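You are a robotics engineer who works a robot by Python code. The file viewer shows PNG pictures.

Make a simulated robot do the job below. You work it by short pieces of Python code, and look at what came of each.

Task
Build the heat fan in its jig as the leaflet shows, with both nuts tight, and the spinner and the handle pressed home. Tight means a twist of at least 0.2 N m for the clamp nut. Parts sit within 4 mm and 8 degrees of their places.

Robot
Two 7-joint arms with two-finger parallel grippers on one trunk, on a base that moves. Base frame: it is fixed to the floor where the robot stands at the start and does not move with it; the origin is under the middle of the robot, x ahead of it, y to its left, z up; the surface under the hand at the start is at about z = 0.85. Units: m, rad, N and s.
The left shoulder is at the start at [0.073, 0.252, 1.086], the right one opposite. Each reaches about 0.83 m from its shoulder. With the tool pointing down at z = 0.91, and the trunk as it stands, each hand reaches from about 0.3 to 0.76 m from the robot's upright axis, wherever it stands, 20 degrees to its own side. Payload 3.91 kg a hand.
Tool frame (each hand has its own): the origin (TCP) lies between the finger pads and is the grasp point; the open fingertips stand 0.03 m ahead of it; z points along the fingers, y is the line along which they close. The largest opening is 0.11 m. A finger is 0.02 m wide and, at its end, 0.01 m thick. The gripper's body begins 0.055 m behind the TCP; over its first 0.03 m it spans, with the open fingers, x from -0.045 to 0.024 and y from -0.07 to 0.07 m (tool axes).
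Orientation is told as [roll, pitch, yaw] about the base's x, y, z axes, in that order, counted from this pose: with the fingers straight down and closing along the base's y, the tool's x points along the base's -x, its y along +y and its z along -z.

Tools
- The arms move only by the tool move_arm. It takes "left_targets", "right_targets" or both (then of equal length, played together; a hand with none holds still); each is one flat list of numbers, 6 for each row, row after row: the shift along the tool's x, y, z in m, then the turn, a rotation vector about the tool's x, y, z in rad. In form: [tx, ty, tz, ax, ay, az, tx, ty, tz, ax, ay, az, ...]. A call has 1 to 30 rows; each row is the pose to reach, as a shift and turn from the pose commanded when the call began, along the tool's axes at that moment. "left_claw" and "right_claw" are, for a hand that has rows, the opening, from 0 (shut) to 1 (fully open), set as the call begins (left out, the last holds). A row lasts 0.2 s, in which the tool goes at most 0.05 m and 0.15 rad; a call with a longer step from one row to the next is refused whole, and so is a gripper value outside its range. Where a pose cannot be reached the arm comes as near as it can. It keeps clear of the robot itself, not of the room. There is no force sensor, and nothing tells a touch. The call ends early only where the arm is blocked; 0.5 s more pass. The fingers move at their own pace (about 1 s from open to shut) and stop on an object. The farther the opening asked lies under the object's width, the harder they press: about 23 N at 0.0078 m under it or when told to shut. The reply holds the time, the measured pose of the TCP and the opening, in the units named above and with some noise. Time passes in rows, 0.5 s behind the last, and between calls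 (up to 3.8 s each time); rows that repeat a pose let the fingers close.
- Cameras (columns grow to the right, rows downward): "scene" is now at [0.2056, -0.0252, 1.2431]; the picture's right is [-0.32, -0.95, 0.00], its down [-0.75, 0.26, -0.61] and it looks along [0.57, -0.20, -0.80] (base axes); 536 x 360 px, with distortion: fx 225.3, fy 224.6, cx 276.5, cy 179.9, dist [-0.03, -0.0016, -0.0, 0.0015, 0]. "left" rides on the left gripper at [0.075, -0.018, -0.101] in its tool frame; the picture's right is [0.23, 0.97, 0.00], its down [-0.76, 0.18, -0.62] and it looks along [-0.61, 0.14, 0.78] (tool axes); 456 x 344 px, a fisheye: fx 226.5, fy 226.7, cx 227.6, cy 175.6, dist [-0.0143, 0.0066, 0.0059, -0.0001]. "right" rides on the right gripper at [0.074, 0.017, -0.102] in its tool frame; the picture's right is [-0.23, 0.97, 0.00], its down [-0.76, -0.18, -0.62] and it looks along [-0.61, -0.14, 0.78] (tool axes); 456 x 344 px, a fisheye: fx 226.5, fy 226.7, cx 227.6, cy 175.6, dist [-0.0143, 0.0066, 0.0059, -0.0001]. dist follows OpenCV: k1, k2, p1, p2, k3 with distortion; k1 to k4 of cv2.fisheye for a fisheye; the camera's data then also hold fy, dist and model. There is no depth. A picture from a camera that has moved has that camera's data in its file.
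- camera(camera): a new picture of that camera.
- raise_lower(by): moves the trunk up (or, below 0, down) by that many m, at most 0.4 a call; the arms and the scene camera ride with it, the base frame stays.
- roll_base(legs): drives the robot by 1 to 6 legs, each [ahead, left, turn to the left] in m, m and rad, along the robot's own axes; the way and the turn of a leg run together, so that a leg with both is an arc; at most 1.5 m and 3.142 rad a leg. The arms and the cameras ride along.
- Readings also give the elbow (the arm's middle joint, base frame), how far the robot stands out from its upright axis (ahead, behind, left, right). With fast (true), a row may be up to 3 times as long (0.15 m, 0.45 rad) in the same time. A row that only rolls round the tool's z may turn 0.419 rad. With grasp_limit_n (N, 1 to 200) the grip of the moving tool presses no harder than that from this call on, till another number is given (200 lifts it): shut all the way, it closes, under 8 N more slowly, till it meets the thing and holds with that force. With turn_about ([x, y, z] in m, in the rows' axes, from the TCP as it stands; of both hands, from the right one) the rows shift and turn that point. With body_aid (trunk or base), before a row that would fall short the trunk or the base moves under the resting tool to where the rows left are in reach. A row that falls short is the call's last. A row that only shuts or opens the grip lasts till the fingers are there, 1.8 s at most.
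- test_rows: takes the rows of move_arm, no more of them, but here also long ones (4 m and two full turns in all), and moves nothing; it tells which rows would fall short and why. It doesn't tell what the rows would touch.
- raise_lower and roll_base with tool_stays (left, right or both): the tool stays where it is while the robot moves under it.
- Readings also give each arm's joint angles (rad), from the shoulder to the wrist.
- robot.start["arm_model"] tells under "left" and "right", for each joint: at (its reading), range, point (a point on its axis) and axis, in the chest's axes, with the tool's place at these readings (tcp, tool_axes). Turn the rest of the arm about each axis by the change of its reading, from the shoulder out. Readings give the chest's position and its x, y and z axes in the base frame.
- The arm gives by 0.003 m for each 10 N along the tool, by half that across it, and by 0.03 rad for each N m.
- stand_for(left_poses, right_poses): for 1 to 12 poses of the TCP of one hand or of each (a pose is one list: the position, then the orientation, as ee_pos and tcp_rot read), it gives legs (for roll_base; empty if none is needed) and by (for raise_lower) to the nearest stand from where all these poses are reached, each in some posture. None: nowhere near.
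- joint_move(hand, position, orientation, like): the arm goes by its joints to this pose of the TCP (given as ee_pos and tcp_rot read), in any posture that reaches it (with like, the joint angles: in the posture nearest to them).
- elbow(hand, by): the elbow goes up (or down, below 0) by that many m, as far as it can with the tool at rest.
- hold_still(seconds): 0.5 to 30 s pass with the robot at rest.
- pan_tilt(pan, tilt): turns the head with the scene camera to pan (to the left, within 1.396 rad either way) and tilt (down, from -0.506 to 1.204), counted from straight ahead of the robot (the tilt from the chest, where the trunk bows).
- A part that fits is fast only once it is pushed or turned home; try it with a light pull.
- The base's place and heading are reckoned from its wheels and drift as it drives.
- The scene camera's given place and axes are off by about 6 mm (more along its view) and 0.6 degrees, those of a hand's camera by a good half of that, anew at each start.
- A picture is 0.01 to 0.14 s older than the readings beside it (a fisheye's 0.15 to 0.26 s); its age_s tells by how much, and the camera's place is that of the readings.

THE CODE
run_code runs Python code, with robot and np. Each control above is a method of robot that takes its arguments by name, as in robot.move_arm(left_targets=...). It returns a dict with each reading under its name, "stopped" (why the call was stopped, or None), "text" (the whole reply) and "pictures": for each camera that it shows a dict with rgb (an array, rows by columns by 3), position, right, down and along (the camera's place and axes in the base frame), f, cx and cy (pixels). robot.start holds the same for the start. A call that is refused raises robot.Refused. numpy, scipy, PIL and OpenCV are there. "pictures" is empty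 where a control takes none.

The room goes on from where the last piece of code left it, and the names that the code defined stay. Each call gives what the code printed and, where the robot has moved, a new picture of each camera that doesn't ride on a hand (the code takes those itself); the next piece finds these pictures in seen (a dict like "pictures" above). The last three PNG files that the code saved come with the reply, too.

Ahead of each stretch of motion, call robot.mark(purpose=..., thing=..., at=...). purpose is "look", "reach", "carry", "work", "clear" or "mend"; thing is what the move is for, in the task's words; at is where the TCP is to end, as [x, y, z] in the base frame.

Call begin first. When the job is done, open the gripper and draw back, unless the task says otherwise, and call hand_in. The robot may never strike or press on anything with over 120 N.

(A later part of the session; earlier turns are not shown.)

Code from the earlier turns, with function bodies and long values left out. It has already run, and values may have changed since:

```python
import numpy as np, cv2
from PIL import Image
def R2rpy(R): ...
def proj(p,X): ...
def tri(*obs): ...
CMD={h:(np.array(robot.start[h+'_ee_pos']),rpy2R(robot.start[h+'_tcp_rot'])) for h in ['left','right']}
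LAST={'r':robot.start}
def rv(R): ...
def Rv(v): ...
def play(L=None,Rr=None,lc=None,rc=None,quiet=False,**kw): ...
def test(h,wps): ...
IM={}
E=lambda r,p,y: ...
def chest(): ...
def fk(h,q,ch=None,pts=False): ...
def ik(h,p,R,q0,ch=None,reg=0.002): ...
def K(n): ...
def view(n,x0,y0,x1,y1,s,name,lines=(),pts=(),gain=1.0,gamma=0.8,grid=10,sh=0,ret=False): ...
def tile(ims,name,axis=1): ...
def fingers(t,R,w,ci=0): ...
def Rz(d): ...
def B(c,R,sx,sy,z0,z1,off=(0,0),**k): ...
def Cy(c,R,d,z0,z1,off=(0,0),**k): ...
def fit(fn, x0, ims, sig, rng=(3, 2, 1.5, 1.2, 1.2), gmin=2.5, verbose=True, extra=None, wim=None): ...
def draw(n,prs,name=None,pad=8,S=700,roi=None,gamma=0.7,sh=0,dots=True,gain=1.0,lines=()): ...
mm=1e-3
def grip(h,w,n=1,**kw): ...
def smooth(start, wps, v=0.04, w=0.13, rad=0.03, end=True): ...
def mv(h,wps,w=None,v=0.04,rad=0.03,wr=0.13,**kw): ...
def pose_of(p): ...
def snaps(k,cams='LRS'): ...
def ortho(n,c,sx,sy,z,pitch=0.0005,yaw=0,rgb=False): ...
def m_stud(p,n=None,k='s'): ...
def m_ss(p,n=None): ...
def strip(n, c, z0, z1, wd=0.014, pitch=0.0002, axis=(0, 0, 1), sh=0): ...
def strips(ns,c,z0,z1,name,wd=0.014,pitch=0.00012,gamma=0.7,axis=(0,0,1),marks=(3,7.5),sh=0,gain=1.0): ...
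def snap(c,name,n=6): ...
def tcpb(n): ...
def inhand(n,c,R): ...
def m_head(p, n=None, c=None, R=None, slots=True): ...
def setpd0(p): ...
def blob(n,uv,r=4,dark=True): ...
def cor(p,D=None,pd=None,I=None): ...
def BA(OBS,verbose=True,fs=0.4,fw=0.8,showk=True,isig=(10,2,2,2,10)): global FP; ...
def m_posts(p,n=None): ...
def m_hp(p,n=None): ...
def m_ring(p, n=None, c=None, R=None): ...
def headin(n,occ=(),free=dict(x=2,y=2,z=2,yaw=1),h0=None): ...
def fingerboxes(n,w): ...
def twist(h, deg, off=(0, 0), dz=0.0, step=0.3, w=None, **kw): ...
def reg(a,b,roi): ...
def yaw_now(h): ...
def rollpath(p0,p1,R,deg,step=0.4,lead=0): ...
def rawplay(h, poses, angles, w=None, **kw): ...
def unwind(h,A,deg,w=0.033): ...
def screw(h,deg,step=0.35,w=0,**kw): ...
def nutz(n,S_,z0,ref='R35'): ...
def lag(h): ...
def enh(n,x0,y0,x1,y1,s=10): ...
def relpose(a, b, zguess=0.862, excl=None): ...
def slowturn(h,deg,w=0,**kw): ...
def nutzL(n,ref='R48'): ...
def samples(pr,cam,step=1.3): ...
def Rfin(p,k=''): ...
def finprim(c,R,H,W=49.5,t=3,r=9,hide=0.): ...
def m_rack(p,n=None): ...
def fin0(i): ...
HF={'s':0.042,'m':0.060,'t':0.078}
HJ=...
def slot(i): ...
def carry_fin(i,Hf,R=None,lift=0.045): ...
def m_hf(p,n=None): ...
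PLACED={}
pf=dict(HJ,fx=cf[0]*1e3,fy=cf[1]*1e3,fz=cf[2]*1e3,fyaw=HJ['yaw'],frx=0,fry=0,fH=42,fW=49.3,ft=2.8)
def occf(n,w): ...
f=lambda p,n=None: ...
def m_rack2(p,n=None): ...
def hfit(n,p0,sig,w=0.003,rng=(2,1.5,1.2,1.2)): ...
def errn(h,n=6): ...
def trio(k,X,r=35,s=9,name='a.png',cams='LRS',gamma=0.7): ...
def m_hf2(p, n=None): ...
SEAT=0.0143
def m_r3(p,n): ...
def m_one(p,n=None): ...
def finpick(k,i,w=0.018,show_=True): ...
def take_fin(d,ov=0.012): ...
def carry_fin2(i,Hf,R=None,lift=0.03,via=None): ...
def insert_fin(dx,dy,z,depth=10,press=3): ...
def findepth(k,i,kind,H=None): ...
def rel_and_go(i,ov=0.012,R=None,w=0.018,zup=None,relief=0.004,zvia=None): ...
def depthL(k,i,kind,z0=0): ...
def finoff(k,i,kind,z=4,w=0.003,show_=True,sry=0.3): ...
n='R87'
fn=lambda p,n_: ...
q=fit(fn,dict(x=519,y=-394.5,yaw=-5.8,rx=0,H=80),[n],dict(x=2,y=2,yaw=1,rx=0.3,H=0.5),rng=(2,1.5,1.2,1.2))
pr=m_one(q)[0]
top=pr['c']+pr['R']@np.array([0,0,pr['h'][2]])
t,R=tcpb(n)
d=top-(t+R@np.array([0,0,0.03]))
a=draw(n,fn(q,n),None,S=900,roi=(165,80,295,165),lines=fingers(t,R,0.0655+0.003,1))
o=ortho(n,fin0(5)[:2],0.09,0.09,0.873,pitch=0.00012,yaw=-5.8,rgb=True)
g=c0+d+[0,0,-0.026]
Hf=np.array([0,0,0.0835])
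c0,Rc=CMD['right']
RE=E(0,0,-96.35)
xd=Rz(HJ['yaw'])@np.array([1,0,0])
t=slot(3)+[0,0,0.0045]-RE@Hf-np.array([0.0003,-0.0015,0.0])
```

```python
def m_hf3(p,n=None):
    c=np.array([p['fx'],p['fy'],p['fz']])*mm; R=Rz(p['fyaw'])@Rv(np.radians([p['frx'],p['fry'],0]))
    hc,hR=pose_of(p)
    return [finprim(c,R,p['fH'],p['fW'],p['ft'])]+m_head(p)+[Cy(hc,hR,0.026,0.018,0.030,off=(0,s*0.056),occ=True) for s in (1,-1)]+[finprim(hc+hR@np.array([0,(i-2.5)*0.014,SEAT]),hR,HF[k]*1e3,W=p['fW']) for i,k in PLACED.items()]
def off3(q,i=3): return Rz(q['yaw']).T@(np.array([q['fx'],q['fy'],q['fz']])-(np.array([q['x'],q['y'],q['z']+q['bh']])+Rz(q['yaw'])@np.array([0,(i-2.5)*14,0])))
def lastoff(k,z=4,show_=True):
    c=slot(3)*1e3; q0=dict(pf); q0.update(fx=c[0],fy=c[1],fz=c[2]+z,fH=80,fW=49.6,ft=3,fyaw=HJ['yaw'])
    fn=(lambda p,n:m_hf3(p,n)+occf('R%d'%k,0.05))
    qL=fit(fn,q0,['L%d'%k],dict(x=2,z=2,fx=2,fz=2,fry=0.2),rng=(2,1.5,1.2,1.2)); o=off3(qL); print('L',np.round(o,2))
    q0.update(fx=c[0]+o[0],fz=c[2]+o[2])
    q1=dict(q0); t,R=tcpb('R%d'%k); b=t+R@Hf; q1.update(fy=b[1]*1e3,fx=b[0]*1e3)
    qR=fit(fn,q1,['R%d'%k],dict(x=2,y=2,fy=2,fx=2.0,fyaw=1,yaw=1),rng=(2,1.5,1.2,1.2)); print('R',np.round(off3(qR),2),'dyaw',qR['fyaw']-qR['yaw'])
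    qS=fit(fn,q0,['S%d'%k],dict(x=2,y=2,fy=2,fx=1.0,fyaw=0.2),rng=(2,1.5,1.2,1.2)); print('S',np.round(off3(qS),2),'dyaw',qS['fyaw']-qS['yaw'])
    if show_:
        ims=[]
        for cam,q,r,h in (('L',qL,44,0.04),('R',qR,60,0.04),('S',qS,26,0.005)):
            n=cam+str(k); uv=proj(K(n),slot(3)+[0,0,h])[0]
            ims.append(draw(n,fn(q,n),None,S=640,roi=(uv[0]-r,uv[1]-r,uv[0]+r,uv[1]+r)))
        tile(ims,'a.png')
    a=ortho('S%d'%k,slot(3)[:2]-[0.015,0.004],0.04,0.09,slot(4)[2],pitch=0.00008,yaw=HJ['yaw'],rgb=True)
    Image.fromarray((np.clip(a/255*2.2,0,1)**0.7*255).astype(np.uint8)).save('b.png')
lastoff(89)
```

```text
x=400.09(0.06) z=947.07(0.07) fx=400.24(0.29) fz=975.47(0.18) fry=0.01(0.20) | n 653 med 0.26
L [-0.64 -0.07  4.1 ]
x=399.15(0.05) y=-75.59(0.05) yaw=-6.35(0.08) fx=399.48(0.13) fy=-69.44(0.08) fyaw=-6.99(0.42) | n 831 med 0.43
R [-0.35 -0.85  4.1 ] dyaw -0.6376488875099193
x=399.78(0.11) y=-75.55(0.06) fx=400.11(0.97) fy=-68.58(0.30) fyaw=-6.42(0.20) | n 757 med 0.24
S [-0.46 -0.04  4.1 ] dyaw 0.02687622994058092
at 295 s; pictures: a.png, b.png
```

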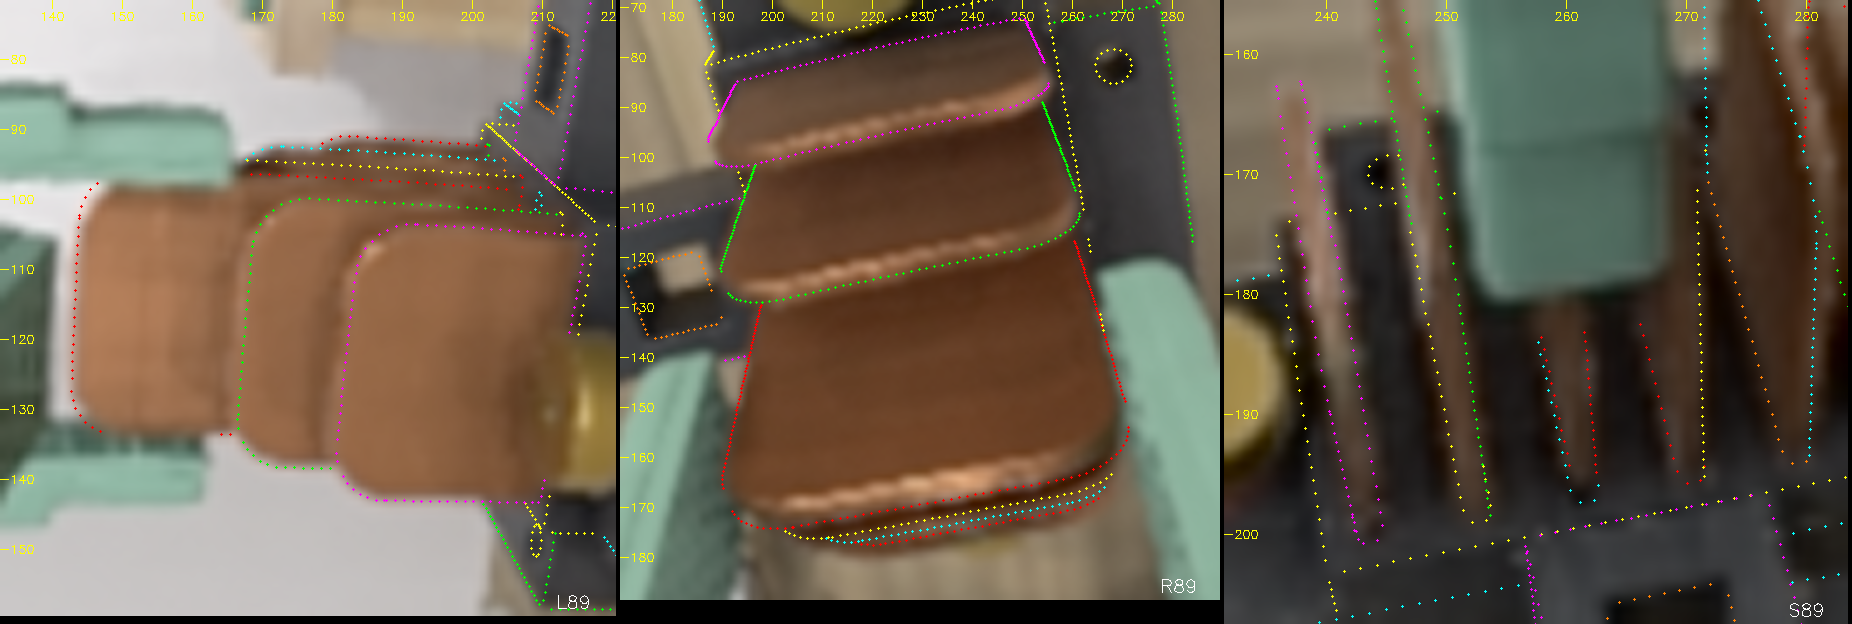

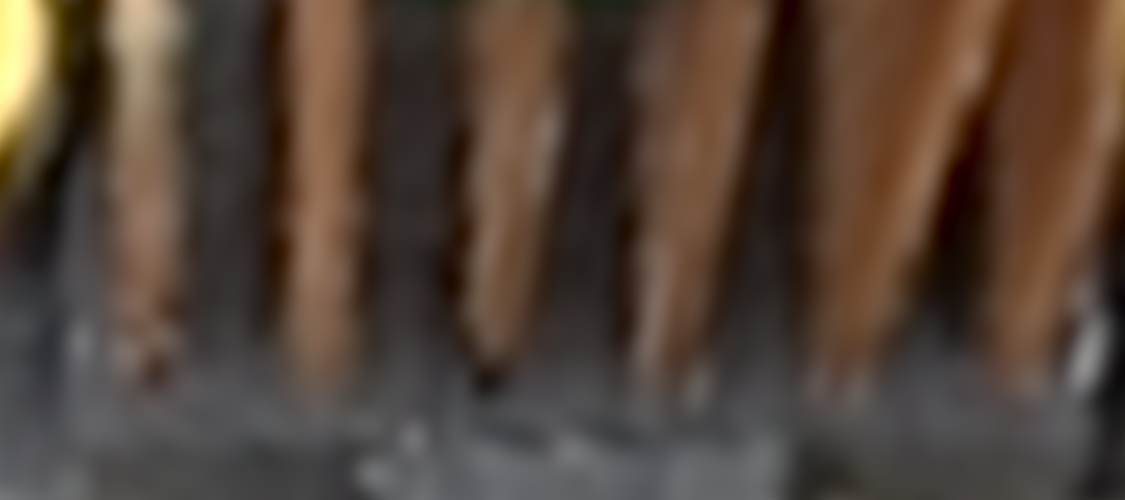

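```python
c0,Rc=CMD['right']; d=Rz(HJ['yaw'])@np.array([0.15,0.35,0])*mm
mv('right',[(c0+d+[0,0,-0.002],Rc,0.003),(c0+d+[0,0,-0.0068],Rc,0.0015)],rad=0.001)
snaps(90); lastoff(90,z=-0.5)
```

```text
right t 296.5 pos [ 0.4015 -0.0688  1.0518] err mm [ 0.5 -2.3 -0.9] rot err [-0.0012 -0.0019 -0.0004] open 0.0493 q [2.461, 0.459, -1.559, 1.976, -1.19, 1.604, 0.063] 
x=399.70(0.06) z=946.96(0.08) fx=400.54(0.31) fz=969.74(0.17) fry=0.00(0.19) | n 640 med 0.29
L [ 0.05  0.01 -1.52]
x=399.68(0.05) y=-75.45(0.04) yaw=-6.58(0.08) fx=401.33(0.17) fy=-68.02(0.08) fyaw=-6.54(0.44) | n 806 med 0.37
R [ 0.79  0.58 -1.52] dyaw 0.03804927663115798
x=399.77(0.11) y=-75.43(0.06) fx=401.14(0.99) fy=-68.84(0.37) fyaw=-6.45(0.20) | n 734 med 0.26
S [ 0.62 -0.29 -1.52] dyaw 0.0020495539458105227
at 297 s; pictures: scene, a.png, b.png
```

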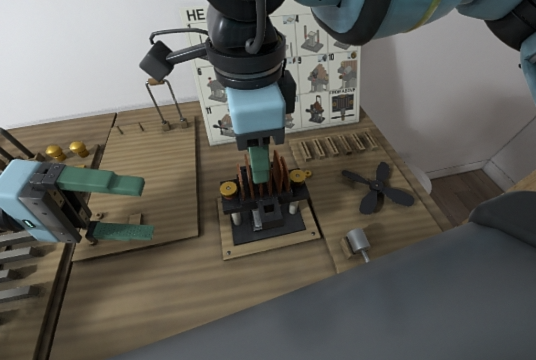

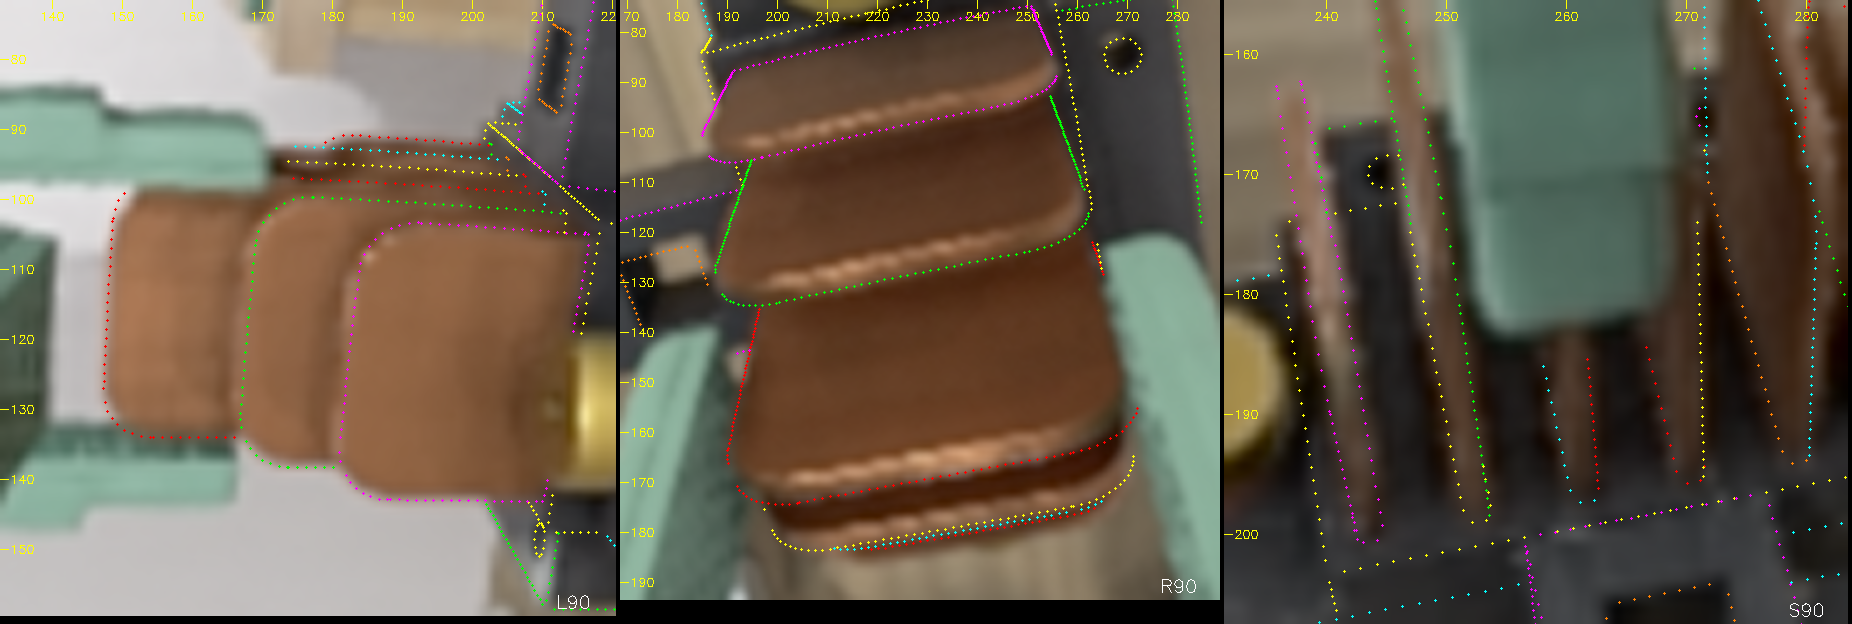

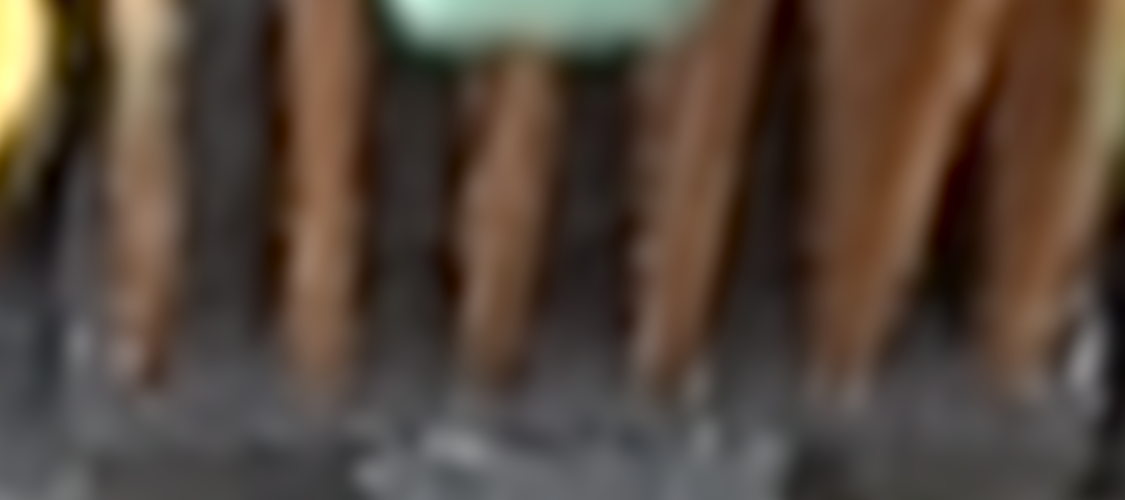

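```python
c0,Rc=CMD['right']
mv('right',[(c0+[-0.0002,0,-0.0115],Rc,0.004)])
snaps(91); lastoff(91,z=-9.5)
```

```text
right t 297.5 pos [ 0.4012 -0.0694  1.0452] err mm [ 0.4 -2.9  4. ] rot err [-0.0013 -0.0029 -0.0004] open 0.0493 q [2.449, 0.461, -1.564, 1.983, -1.204, 1.595, 0.068] 
x=399.73(0.07) z=947.87(0.08) fx=400.13(0.34) fz=964.56(0.19) fry=0.02(0.20) | n 631 med 0.35
L [-0.38 -0.04 -7.61]
x=400.19(0.05) y=-75.73(0.04) yaw=-6.35(0.08) fx=402.07(0.18) fy=-68.22(0.08) fyaw=-6.51(0.44) | n 837 med 0.44
R [ 1.04  0.68 -7.61] dyaw -0.15604769582451095
x=399.66(0.12) y=-75.48(0.06) fx=400.74(0.99) fy=-68.22(0.40) fyaw=-6.45(0.20) | n 698 med 0.27
S [ 0.26  0.34 -7.61] dyaw -0.0006573341119002762
at 298 s; pictures: scene, a.png, b.png
```

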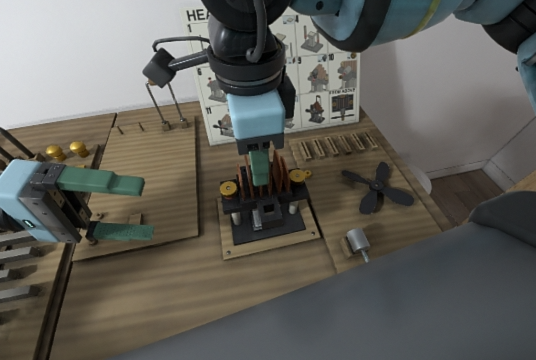

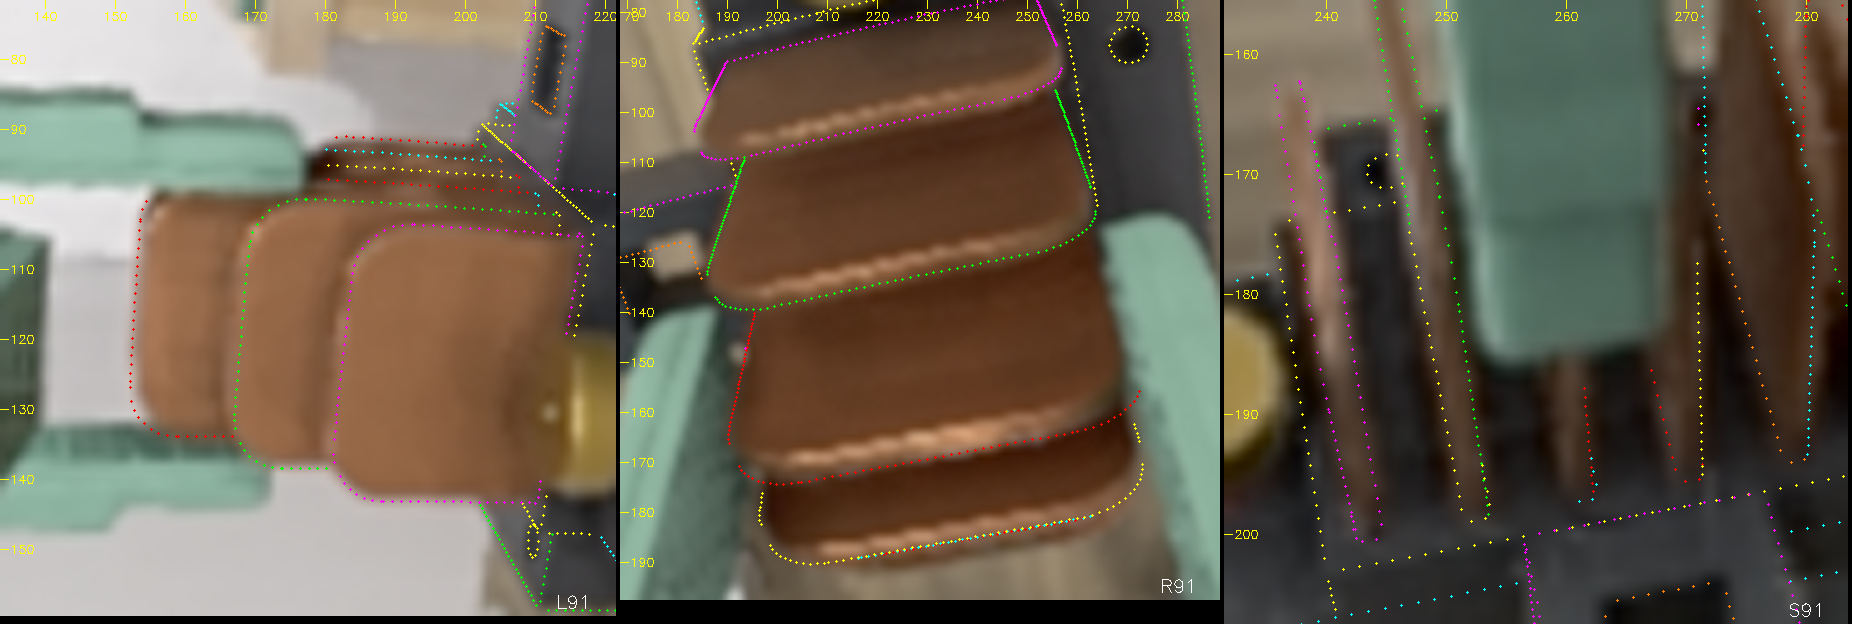

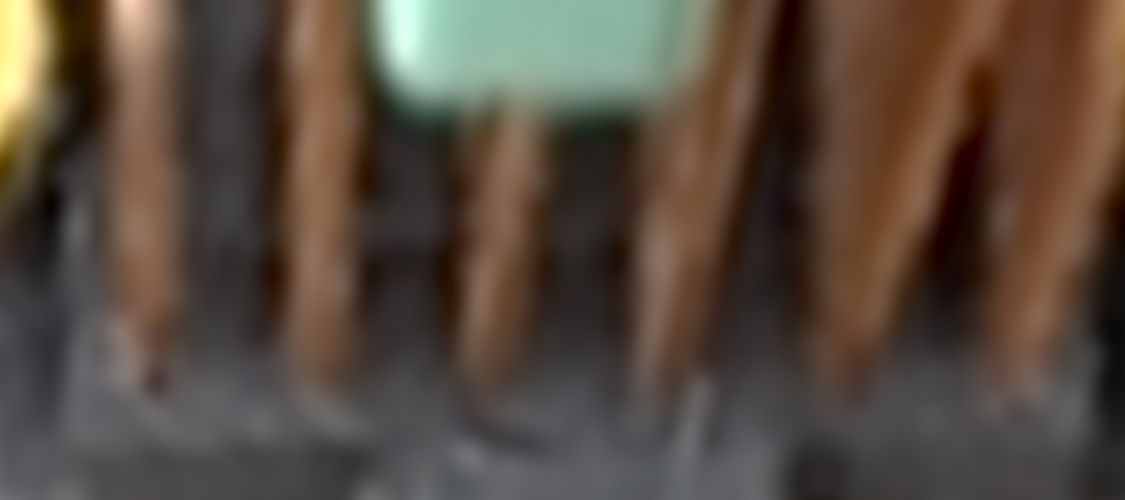

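```python
PLACED[3]='t'
M0=np.array([0.28,-0.22,0.92])
ims=[]
for n in ('R63','R69','R80','R91','L91','S91','R87'):
    uv=proj(K(n),M0)[0]; print(n,uv,K(n)['position'])
row=[]
for n,r in (('R63',45),('R70',45),('R82',45)):
    uv=proj(K(n),M0)[0]; row.append(view(n,uv[0]-r-10,max(0,uv[1]-r),uv[0]+r-10,uv[1]+r,7,None,ret=True,gamma=0.7))
tile(row,'a.png')
row=[]
for n,r,s in (('L91',26,12),('S91',26,12),('R91',45,7)):
    uv=proj(K(n),M0)[0]; row.append(view(n,uv[0]-r,max(0,uv[1]-r),uv[0]+r,uv[1]+r,s,None,ret=True,gamma=0.7))
tile(row,'b.png')
Image.fromarray(IM['R91']['rgb'].astype(np.uint8)).resize((912,688)).save('c.png')
```

```text
R63 [78.9941 45.3023] [ 0.3242 -0.0858  1.1198]
R69 [83.8478 48.733 ] [ 0.3292 -0.0579  1.1709]
R80 [39.4368 73.1179] [ 0.3327 -0.0171  1.1258]
R91 [185.7357 215.7567] [0.4244 0.0036 1.1453]
L91 [219.8371  44.6358] [0.3417 0.2185 1.0608]
S91 [370.836 234.495] [ 0.1909 -0.0245  1.2653]
R87 [-33.3447  78.854 ] [ 0.5439 -0.3212  1.0745]
at 298 s; pictures: a.png, b.png, c.png
```

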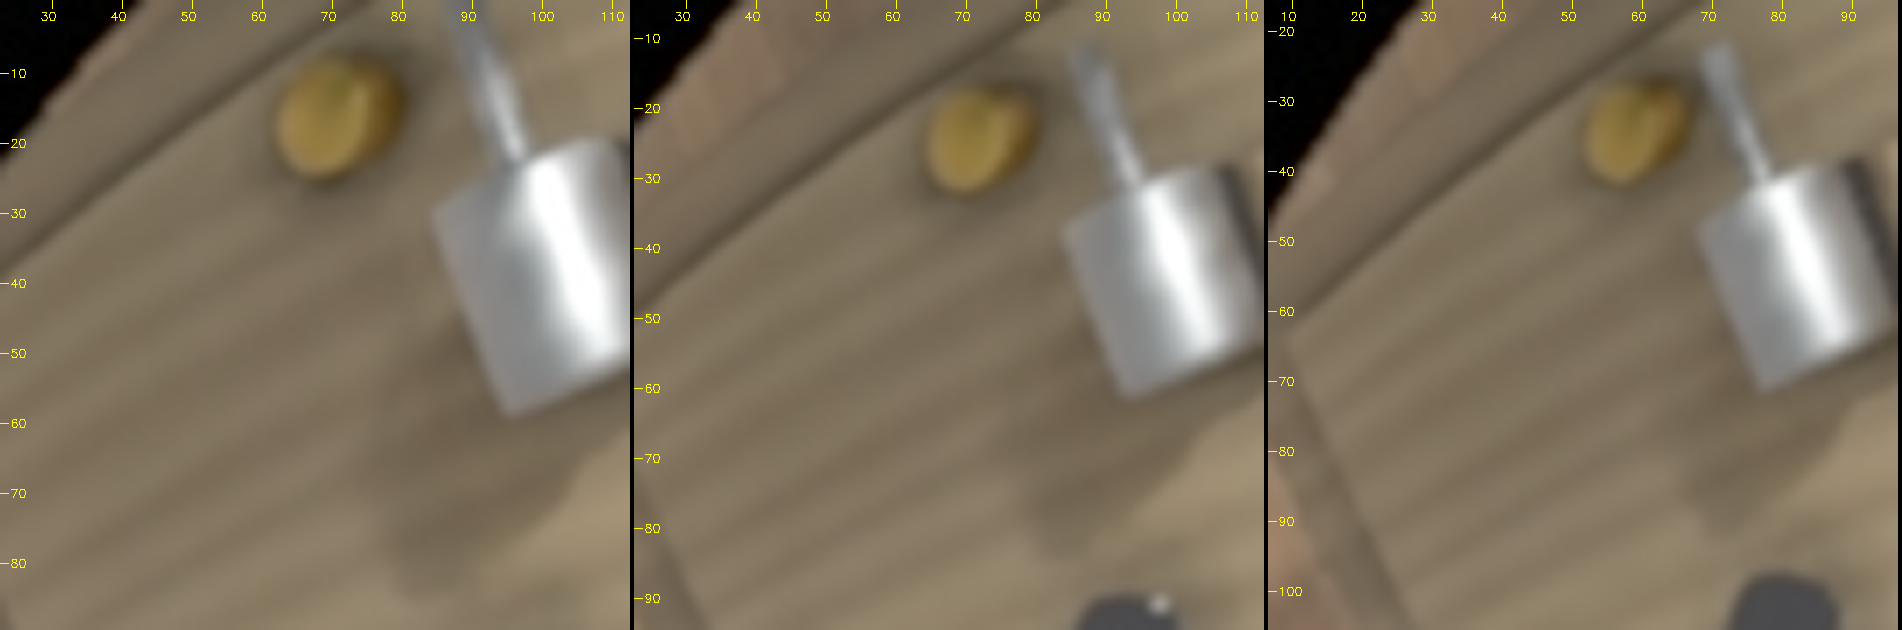

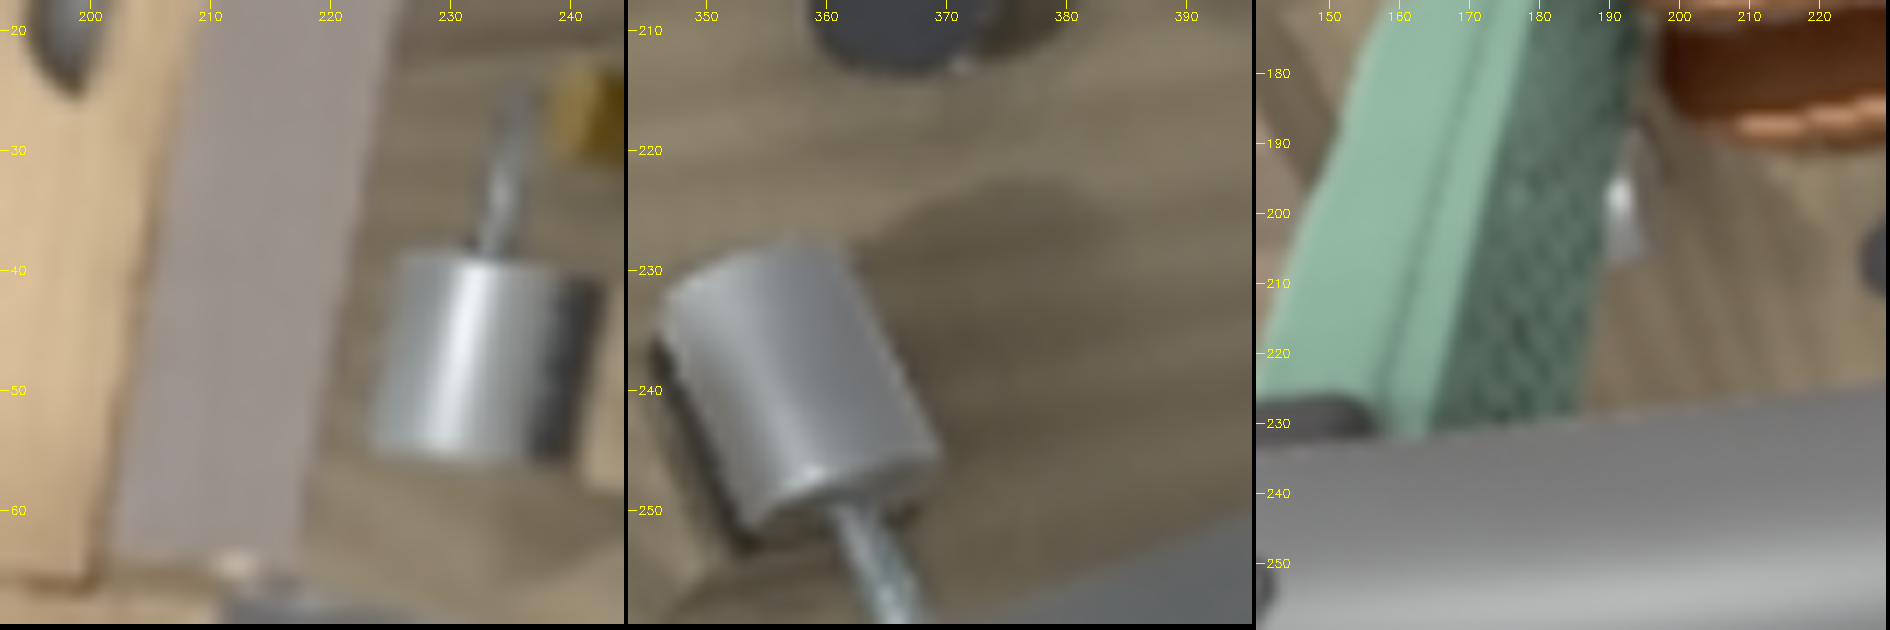

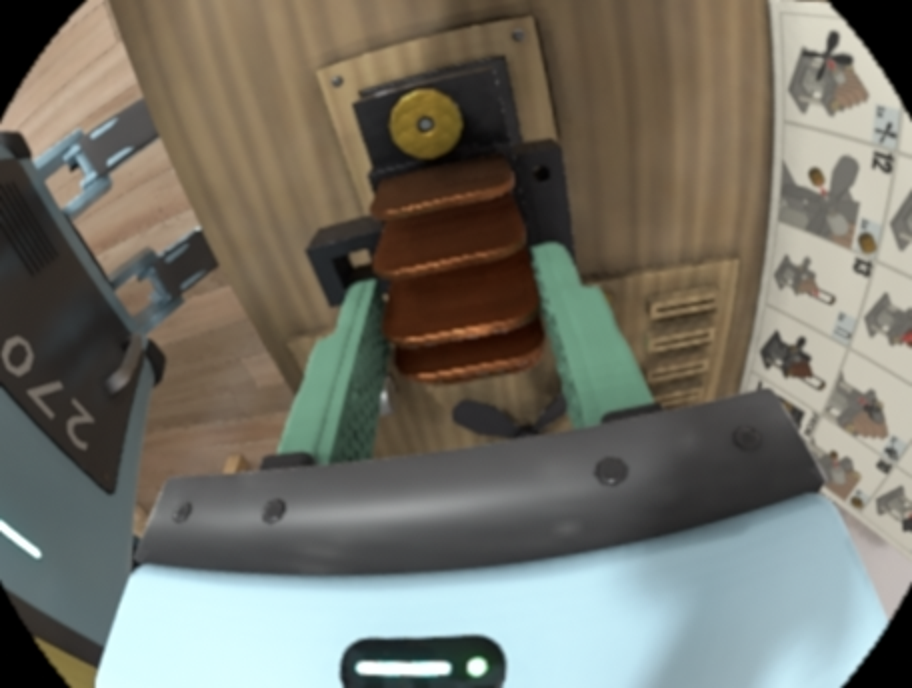

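```python
print('shaft root',tri((K('R70'),np.array([94.5,31.5])),(K('L91'),np.array([234,39.])),(K('S91'),np.array([362,249.]))))
print('shaft tip',tri((K('R70'),np.array([87.5,12.])),(K('L91'),np.array([235.7,25.])),(K('R82'),np.array([71,22.5]))))
print('spinner',tri((K('R70'),np.array([72,24.5])),(K('L91'),np.array([242.5,27.5])),(K('R82'),np.array([59,34.])),(K('R63'),np.array([71,16.]))))
row=[]
for n,(u,v),r,s in (('R70',(97,40),36,9),('L91',(240,42),26,12),('S91',(355,245),26,12)):
    row.append(view(n,u-r,max(0,v-r),u+r,v+r,s,None,ret=True,gamma=0.7,sh=1))
tile(row,'a.png')
```

```text
shaft root (array([ 0.2671, -0.2018,  0.8999]), [0.7, 0.5, 0.8])
shaft tip (array([ 0.2397, -0.1965,  0.9023]), [0.8, 0.8, 0.5])
spinner (array([ 0.2288, -0.2468,  0.867 ]), [0.4, 0.5, 0.4, 0.6])
at 298 s; pictures: a.png
```

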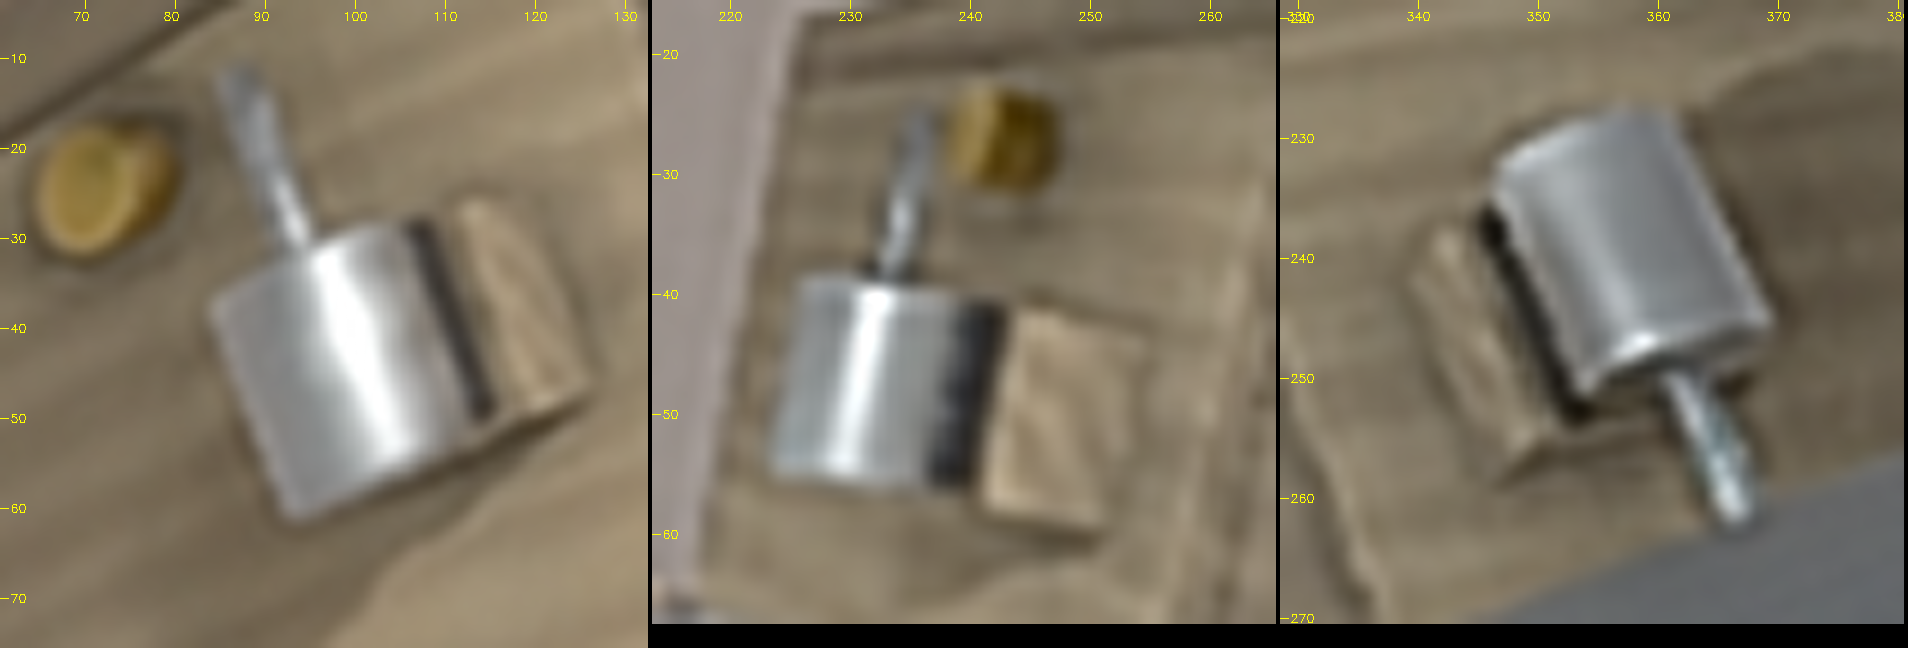

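```python
RX=Rv(np.radians([0,-90,0]))   # local z -> -x (shaft direction)
def m_mot(p,n=None,block=True):
    c=np.array([p['mx'],p['my'],p['mz']])*mm; R=Rz(p['myaw'])@Rv(np.radians([p.get('mrx',0),p.get('mry',0),0])); Ra=R@RX
    o=[Cy(c,Ra,p['D']*mm,-p['Lm']/2*mm,p['Lm']/2*mm),Cy(c,Ra,p['ds']*mm,p['Lm']/2*mm,(p['Lm']/2+p['Ls'])*mm),
       B(c,R,p['fl']*mm,p['fw']*mm,-p['fh']*mm,-p['fh0']*mm)]
    if block: o.append(B(c,R,p['bw']*mm,p['bw2']*mm,(861-p['mz'])*mm,-p['fh']*mm))
    return o
pm=dict(mx=284,my=-203.5,mz=901,myaw=-5.9,D=32,Lm=34,ds=6,Ls=32,fl=34,fw=20,fh=20,fh0=10,bw=34,bw2=34)
ims=['R70','R63','R82','L91','S91','S87']
pm1=fit(m_mot,pm,ims,dict(mx=3,my=3,mz=3,myaw=1,D=3,Lm=3,ds=1,Ls=3,fl=3,fw=5,fh=3,bw=3,bw2=4),rng=(3,2,1.5,1.2,1.2))
row=[]
for n,(u,v),r in (('R70',(97,40),36),('L91',(240,42),26),('S91',(355,245),26)):
    row.append(draw(n,m_mot(pm1),None,S=640,roi=(u-r,v-r,u+r,v+r)))
tile(row,'a.png')
```

```text
mx=285.04(0.06) my=-204.52(0.16) mz=899.80(0.25) myaw=-6.78(0.18) D=27.89(0.15) Lm=34.54(0.15) ds=4.92(0.22) Ls=37.78(0.33) fl=34.75(0.32) fw=21.98(0.28) fh=18.06(0.29) bw=33.52(0.17) bw2=30.77(0.37) | n 1303 med 0.37
at 298 s; pictures: a.png
```

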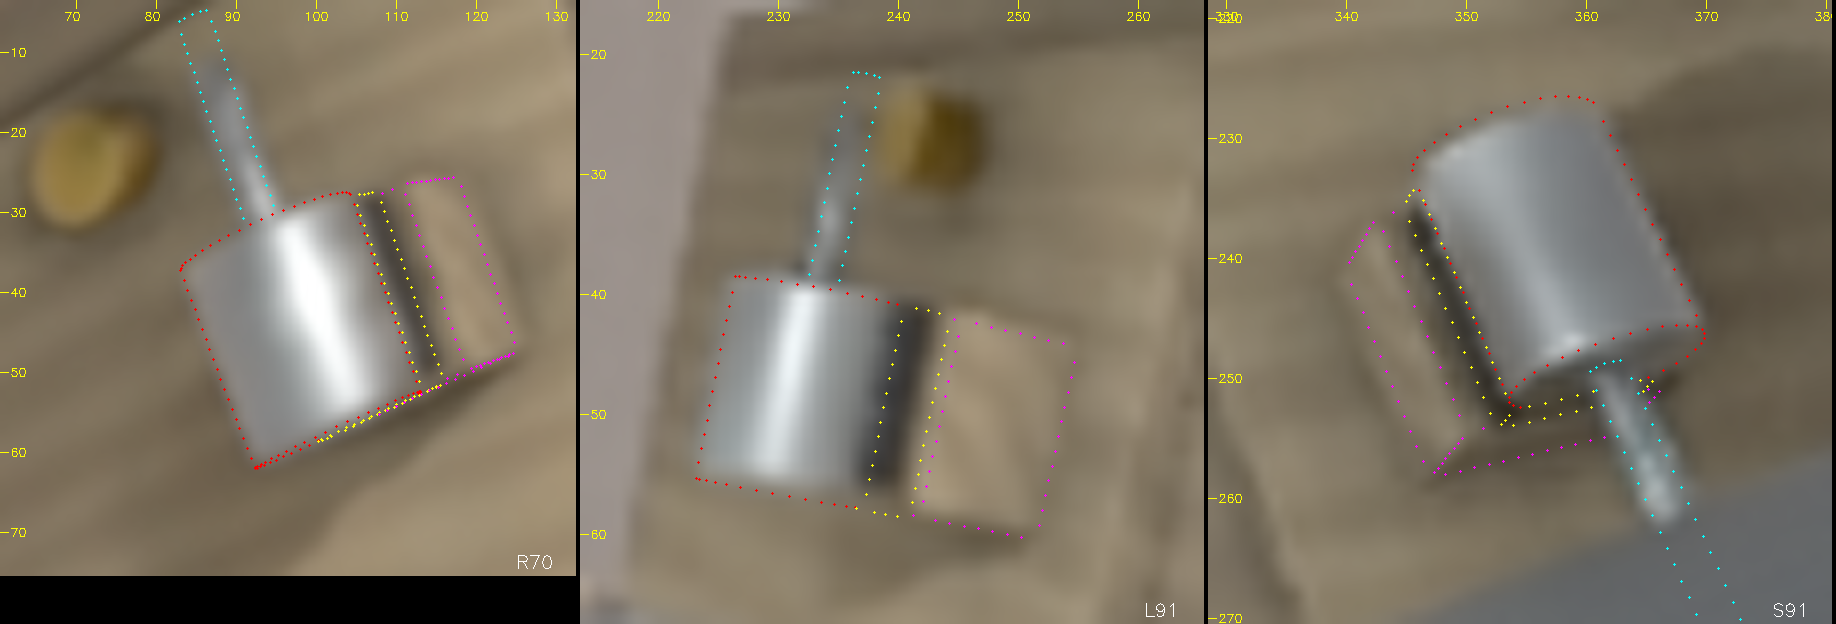

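```python
c0,Rc=CMD['right']; RM=E(0,0,-6.3)
gm=np.array([0.285,-0.2045,0.8998-0.007+0.030])-np.array([0.0004,-0.0015,0])
HC=np.array([HJ['x'],HJ['y'],HJ['z']])*mm; RH=Rz(HJ['yaw'])
sock=HC+RH@np.array([-0.0482,0,0.0242]); print(sock)
tm=sock+[0,0,0.018-0.007+0.030]
test('right',[([c0[0],c0[1],1.084],Rc),([0.36,-0.15,1.07],E(0,0,-60)),(gm+[0,0,0.06],RM),(gm,RM),(gm+[0,0,0.06],RM),(tm+[-0.01,-0.04,0.035],RM),(tm+[0,0,0.03],RM),(tm,RM)])
print(LAST['r']['text'])
print(robot.start['arm_model']['right'])
```

```text
[ 0.3524 -0.0699  0.9714]
right hand would fall short: row 3, 4, 5 (row 3: joint 4 at its end (1 is at the shoulder); short by 0.031 m and 0.227 rad; another posture of the arm reaches the last pose; with body_aid the robot looks for a place from which the rows are in reach)
time_s: 297.5
left_ee_pos: [0.3848, 0.1147, 1.016]
left_tcp_rot: [-1.255, 0.003, -0.241]
left_opening: 0.1095
left_joint angles: [1.585, 1.063, -1.086, 2.133, 2.429, -0.935, 0.468]
left_elbow: [0.2381, 0.5325, 1.0321]
right_ee_pos: [0.4012, -0.0694, 1.0452]
right_tcp_rot: [0.003, -0.001, -1.682]
right_opening: 0.0493
right_joint angles: [2.449, 0.461, -1.564, 1.983, -1.204, 1.595, 0.068]
right_elbow: [0.3625, -0.3735, 1.2166]
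right joints allow a turn about the tool's z of: [3.142, -3.142]
trunk travel left (down, up): [-0.373, 0.142]
robot x, y, heading: [-0.002, 0.0023, 0.002]
stands out: [0.486, 0.301, 0.604, 0.43]
chest position: [0.052, 0.0004, 1.1157]
chest axes: [[0.8723, 0.0, -0.4889], [0.0, 1.0, 0.0], [0.4889, 0.0, 0.8723]]
head pan, tilt: [-0.328, 0.92]
{'at': [2.56197, 0.68225, -1.24442, 1.87099, -1.00164, 2.00992, -1.76174], 'range': [[-1.15192, 2.96706], [-0.40143, 2.56563], [-2.56563, 2.56563], [0.03491, 2.51327], [-2.86234, 2.86234], [-2.00713, 2.00713], [-3.00197, 3.00197]], 'point': [[0.02, -0.182, 0.0], [0.02, -0.252, 0.0], [0.0625, -0.3149, 0.0648], [0.1633, -0.4398, 0.2364], [0.1692, -0.364, 0.3055], [0.1546, -0.1783, 0.4001], [0.1828, -0.1783, 0.3529]], 'axis': [[0.0, -1.0, 0.0], [0.8366, 0.0, -0.5478], [0.4252, -0.6305, 0.6494], [-0.9032, -0.2488, 0.3498], [-0.0694, 0.8888, 0.453], [-0.8436, 0.1901, -0.5022], [0.5114, -0.0005, -0.8593]], 'slides': [False, False, False, False, False, False, False], 'tcp': [0.2518, -0.1784, 0.2369], 'tool_axes': [[-0.8593, 0.0002, -0.5114], [0.0004, 1.0, -0.0003], [0.5114, -0.0005, -0.8593]]}
at 298 s; pictures: scene
```

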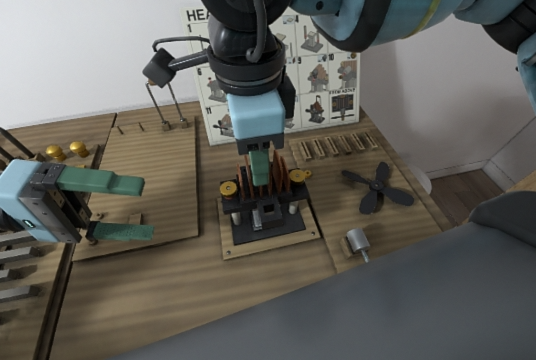

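```python
cp,cR=chest(); q_now=np.array(LAST['r']['right_joint angles'])
YJ=-6.35
def horiz(pitch_down,roll,azi=0):
    # tool z along the shaft (+x of the head), tipped down by pitch_down; roll 0 = camera on top, 180 = camera below
    R=Rz(YJ+azi)@Rv(np.radians([0,pitch_down,0]))@np.array([[0,0,1],[0,-1,0],[1,0,0.]])
    return R@Rz(roll)
print(horiz(0,0))
def chain(h,poses,q,ch,steps=8,start=None,pr=True):
    p0,R0=start or fk(h,q,ch); out=[]
    for nm,p,R in poses:
        worst=0
        for u in np.linspace(0,1,steps+1)[1:]:
            q,e1,e2=ik(h,p0+(np.array(p)-p0)*u,R0@Rv(rv(R0.T@R)*u),q,ch); worst=max(worst,e1,e2/5)
        P=fk(h,q,ch,pts=True)[2]
        if pr: print('  %-10s'%nm,np.round(q,2),'err %.3f'%worst,'elbow',np.round(P[3],2),'wrist',np.round(P[5],2))
        p0,R0=np.array(p),R; out.append(q)
    return out
for b in (0.15,0.20,0.25):
    ch=(cp-[b,0,0],cR); print('back',b)
    chain('right',[('fin',CMD['right'][0]+[0,0,0.04],CMD['right'][1]),('motor',gm,RM),('socket',tm,RM),('collar',[0.472,-0.198,0.892],RM),('c lift',[0.40,-0.2,0.97],E(0,-45,-6)),('shaft dn',[0.265,-0.06,0.989],horiz(0,180)),('shaft dn',[0.305,-0.065,0.989],horiz(0,180)),('shaft side',[0.265,-0.06,0.989],horiz(0,90)),('shaft up',[0.265,-0.06,0.989],horiz(0,0))],q_now,ch,start=CMD['right'])
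```

```text
[[ 0.     -0.1106  0.9939]
 [ 0.     -0.9939 -0.1106]
 [ 1.      0.      0.    ]]
back 0.15
  fin        [ 2.43  0.29 -1.6   1.33 -1.26  1.72 -0.4 ] err 0.000 elbow [ 0.23 -0.32  1.22] wrist [ 0.4  -0.07  1.27]
  motor      [ 2.17  0.86 -1.66  2.11 -1.53  1.53 -1.79] err 0.000 elbow [ 0.16 -0.48  1.13] wrist [ 0.28 -0.2   1.11]
  socket     [ 2.29  0.4  -1.56  1.65 -1.37  1.65 -1.77] err 0.000 elbow [ 0.23 -0.35  1.17] wrist [ 0.35 -0.07  1.2 ]
  collar     [ 2.09  0.5  -1.67  1.24 -1.53  1.49 -2.29] err 0.000 elbow [ 0.23 -0.38  1.11] wrist [ 0.47 -0.2   1.08]
  c lift     [ 2.21  0.83 -1.72  2.17 -2.32  1.41 -1.6 ] err 0.000 elbow [ 0.17 -0.48  1.13] wrist [ 0.27 -0.19  1.1 ]
  shaft dn   [ 2.71 -0.35 -2.37  2.4  -2.3   2.01 -0.16] err 0.000 elbow [ 0.18 -0.12  1.27] wrist [ 0.08 -0.04  0.99]
  shaft dn   [ 2.73 -0.3  -2.46  2.33 -2.39  1.89 -0.21] err 0.000 elbow [ 0.18 -0.13  1.28] wrist [ 0.12 -0.04  0.99]
  shaft side [ 2.77 -0.4  -2.39  2.4  -2.25  1.94 -1.67] err 0.000 elbow [ 0.16 -0.1   1.28] wrist [ 0.08 -0.04  0.99]
  shaft up   [ 2.79 -0.4  -2.45  2.48 -2.3   1.93 -3.  ] err 0.034 elbow [ 0.16 -0.1   1.28] wrist [ 0.07 -0.07  0.99]
back 0.2
  fin        [ 2.41  0.17 -1.63  1.03 -1.29  1.74 -0.59] err 0.000 elbow [ 0.19 -0.28  1.21] wrist [ 0.4  -0.07  1.27]
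  motor      [ 2.18  0.79 -1.67  1.91 -1.52  1.52 -1.91] err 0.000 elbow [ 0.12 -0.47  1.13] wrist [ 0.28 -0.2   1.11]
  socket     [ 2.29  0.32 -1.59  1.42 -1.38  1.65 -1.93] err 0.000 elbow [ 0.19 -0.33  1.17] wrist [ 0.35 -0.07  1.2 ]
  collar     [ 2.08  0.33 -1.67  0.87 -1.5   1.49 -2.49] err 0.000 elbow [ 0.19 -0.33  1.1 ] wrist [ 0.47 -0.2   1.08]
  c lift     [ 2.21  0.76 -1.74  1.98 -2.3   1.31 -1.68] err 0.000 elbow [ 0.13 -0.46  1.14] wrist [ 0.27 -0.19  1.1 ]
  shaft dn   [ 2.58 -0.13 -2.37  2.29 -2.57  2.01 -0.44] err 0.000 elbow [ 0.17 -0.19  1.24] wrist [ 0.08 -0.04  0.99]
  shaft dn   [ 2.6  -0.09 -2.43  2.21 -2.63  1.88 -0.48] err 0.000 elbow [ 0.17 -0.2   1.25] wrist [ 0.12 -0.04  0.99]
  shaft side [ 2.82 -0.4  -2.51  2.29 -2.33  1.76 -1.7 ] err 0.000 elbow [ 0.11 -0.11  1.29] wrist [ 0.08 -0.04  0.99]
  shaft up   [ 2.86 -0.4  -2.57  2.39 -2.41  1.74 -3.  ] err 0.040 elbow [ 0.1  -0.11  1.3 ] wrist [ 0.07 -0.07  0.99]
back 0.25
  fin        [ 2.38 -0.03 -1.67  0.55 -1.32  1.77 -0.86] err 0.000 elbow [ 0.14 -0.21  1.2 ] wrist [ 0.4  -0.07  1.27]
  motor      [ 2.18  0.7  -1.69  1.7  -1.5   1.51 -2.04] err 0.000 elbow [ 0.09 -0.44  1.13] wrist [ 0.28 -0.2   1.11]
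  socket     [ 2.28  0.22 -1.61  1.14 -1.39  1.65 -2.11] err 0.000 elbow [ 0.14 -0.3   1.17] wrist [ 0.35 -0.07  1.2 ]
  collar     [ 2.06  0.01 -1.78  0.19 -1.37  1.48 -2.85] err 0.007 elbow [ 0.15 -0.22  1.09] wrist [ 0.46 -0.2   1.08]
  c lift     [ 2.15 -0.16 -0.51  0.03 -2.86  1.41 -2.79] err 0.106 elbow [ 0.14 -0.18  1.15] wrist [ 0.45 -0.15  1.16]
  shaft dn   [ 2.4   0.1  -2.26  2.17 -2.86  1.96 -0.78] err 0.148 elbow [ 0.14 -0.26  1.19] wrist [ 0.08 -0.04  0.99]
  shaft dn   [ 2.44  0.1  -2.32  2.06 -2.86  1.82 -0.76] err 0.000 elbow [ 0.14 -0.26  1.2 ] wrist [ 0.12 -0.04  0.99]
  shaft side [ 2.76 -0.3  -2.56  2.17 -2.46  1.69 -1.83] err 0.000 elbow [ 0.08 -0.14  1.28] wrist [ 0.08 -0.04  0.99]
  shaft up   [ 2.9  -0.4  -2.57  2.28 -2.38  1.6  -3.  ] err 0.053 elbow [ 0.04 -0.11  1.31] wrist [ 0.05 -0.05  1.  ]
at 298 s; pictures: none, as the robot has not moved
```

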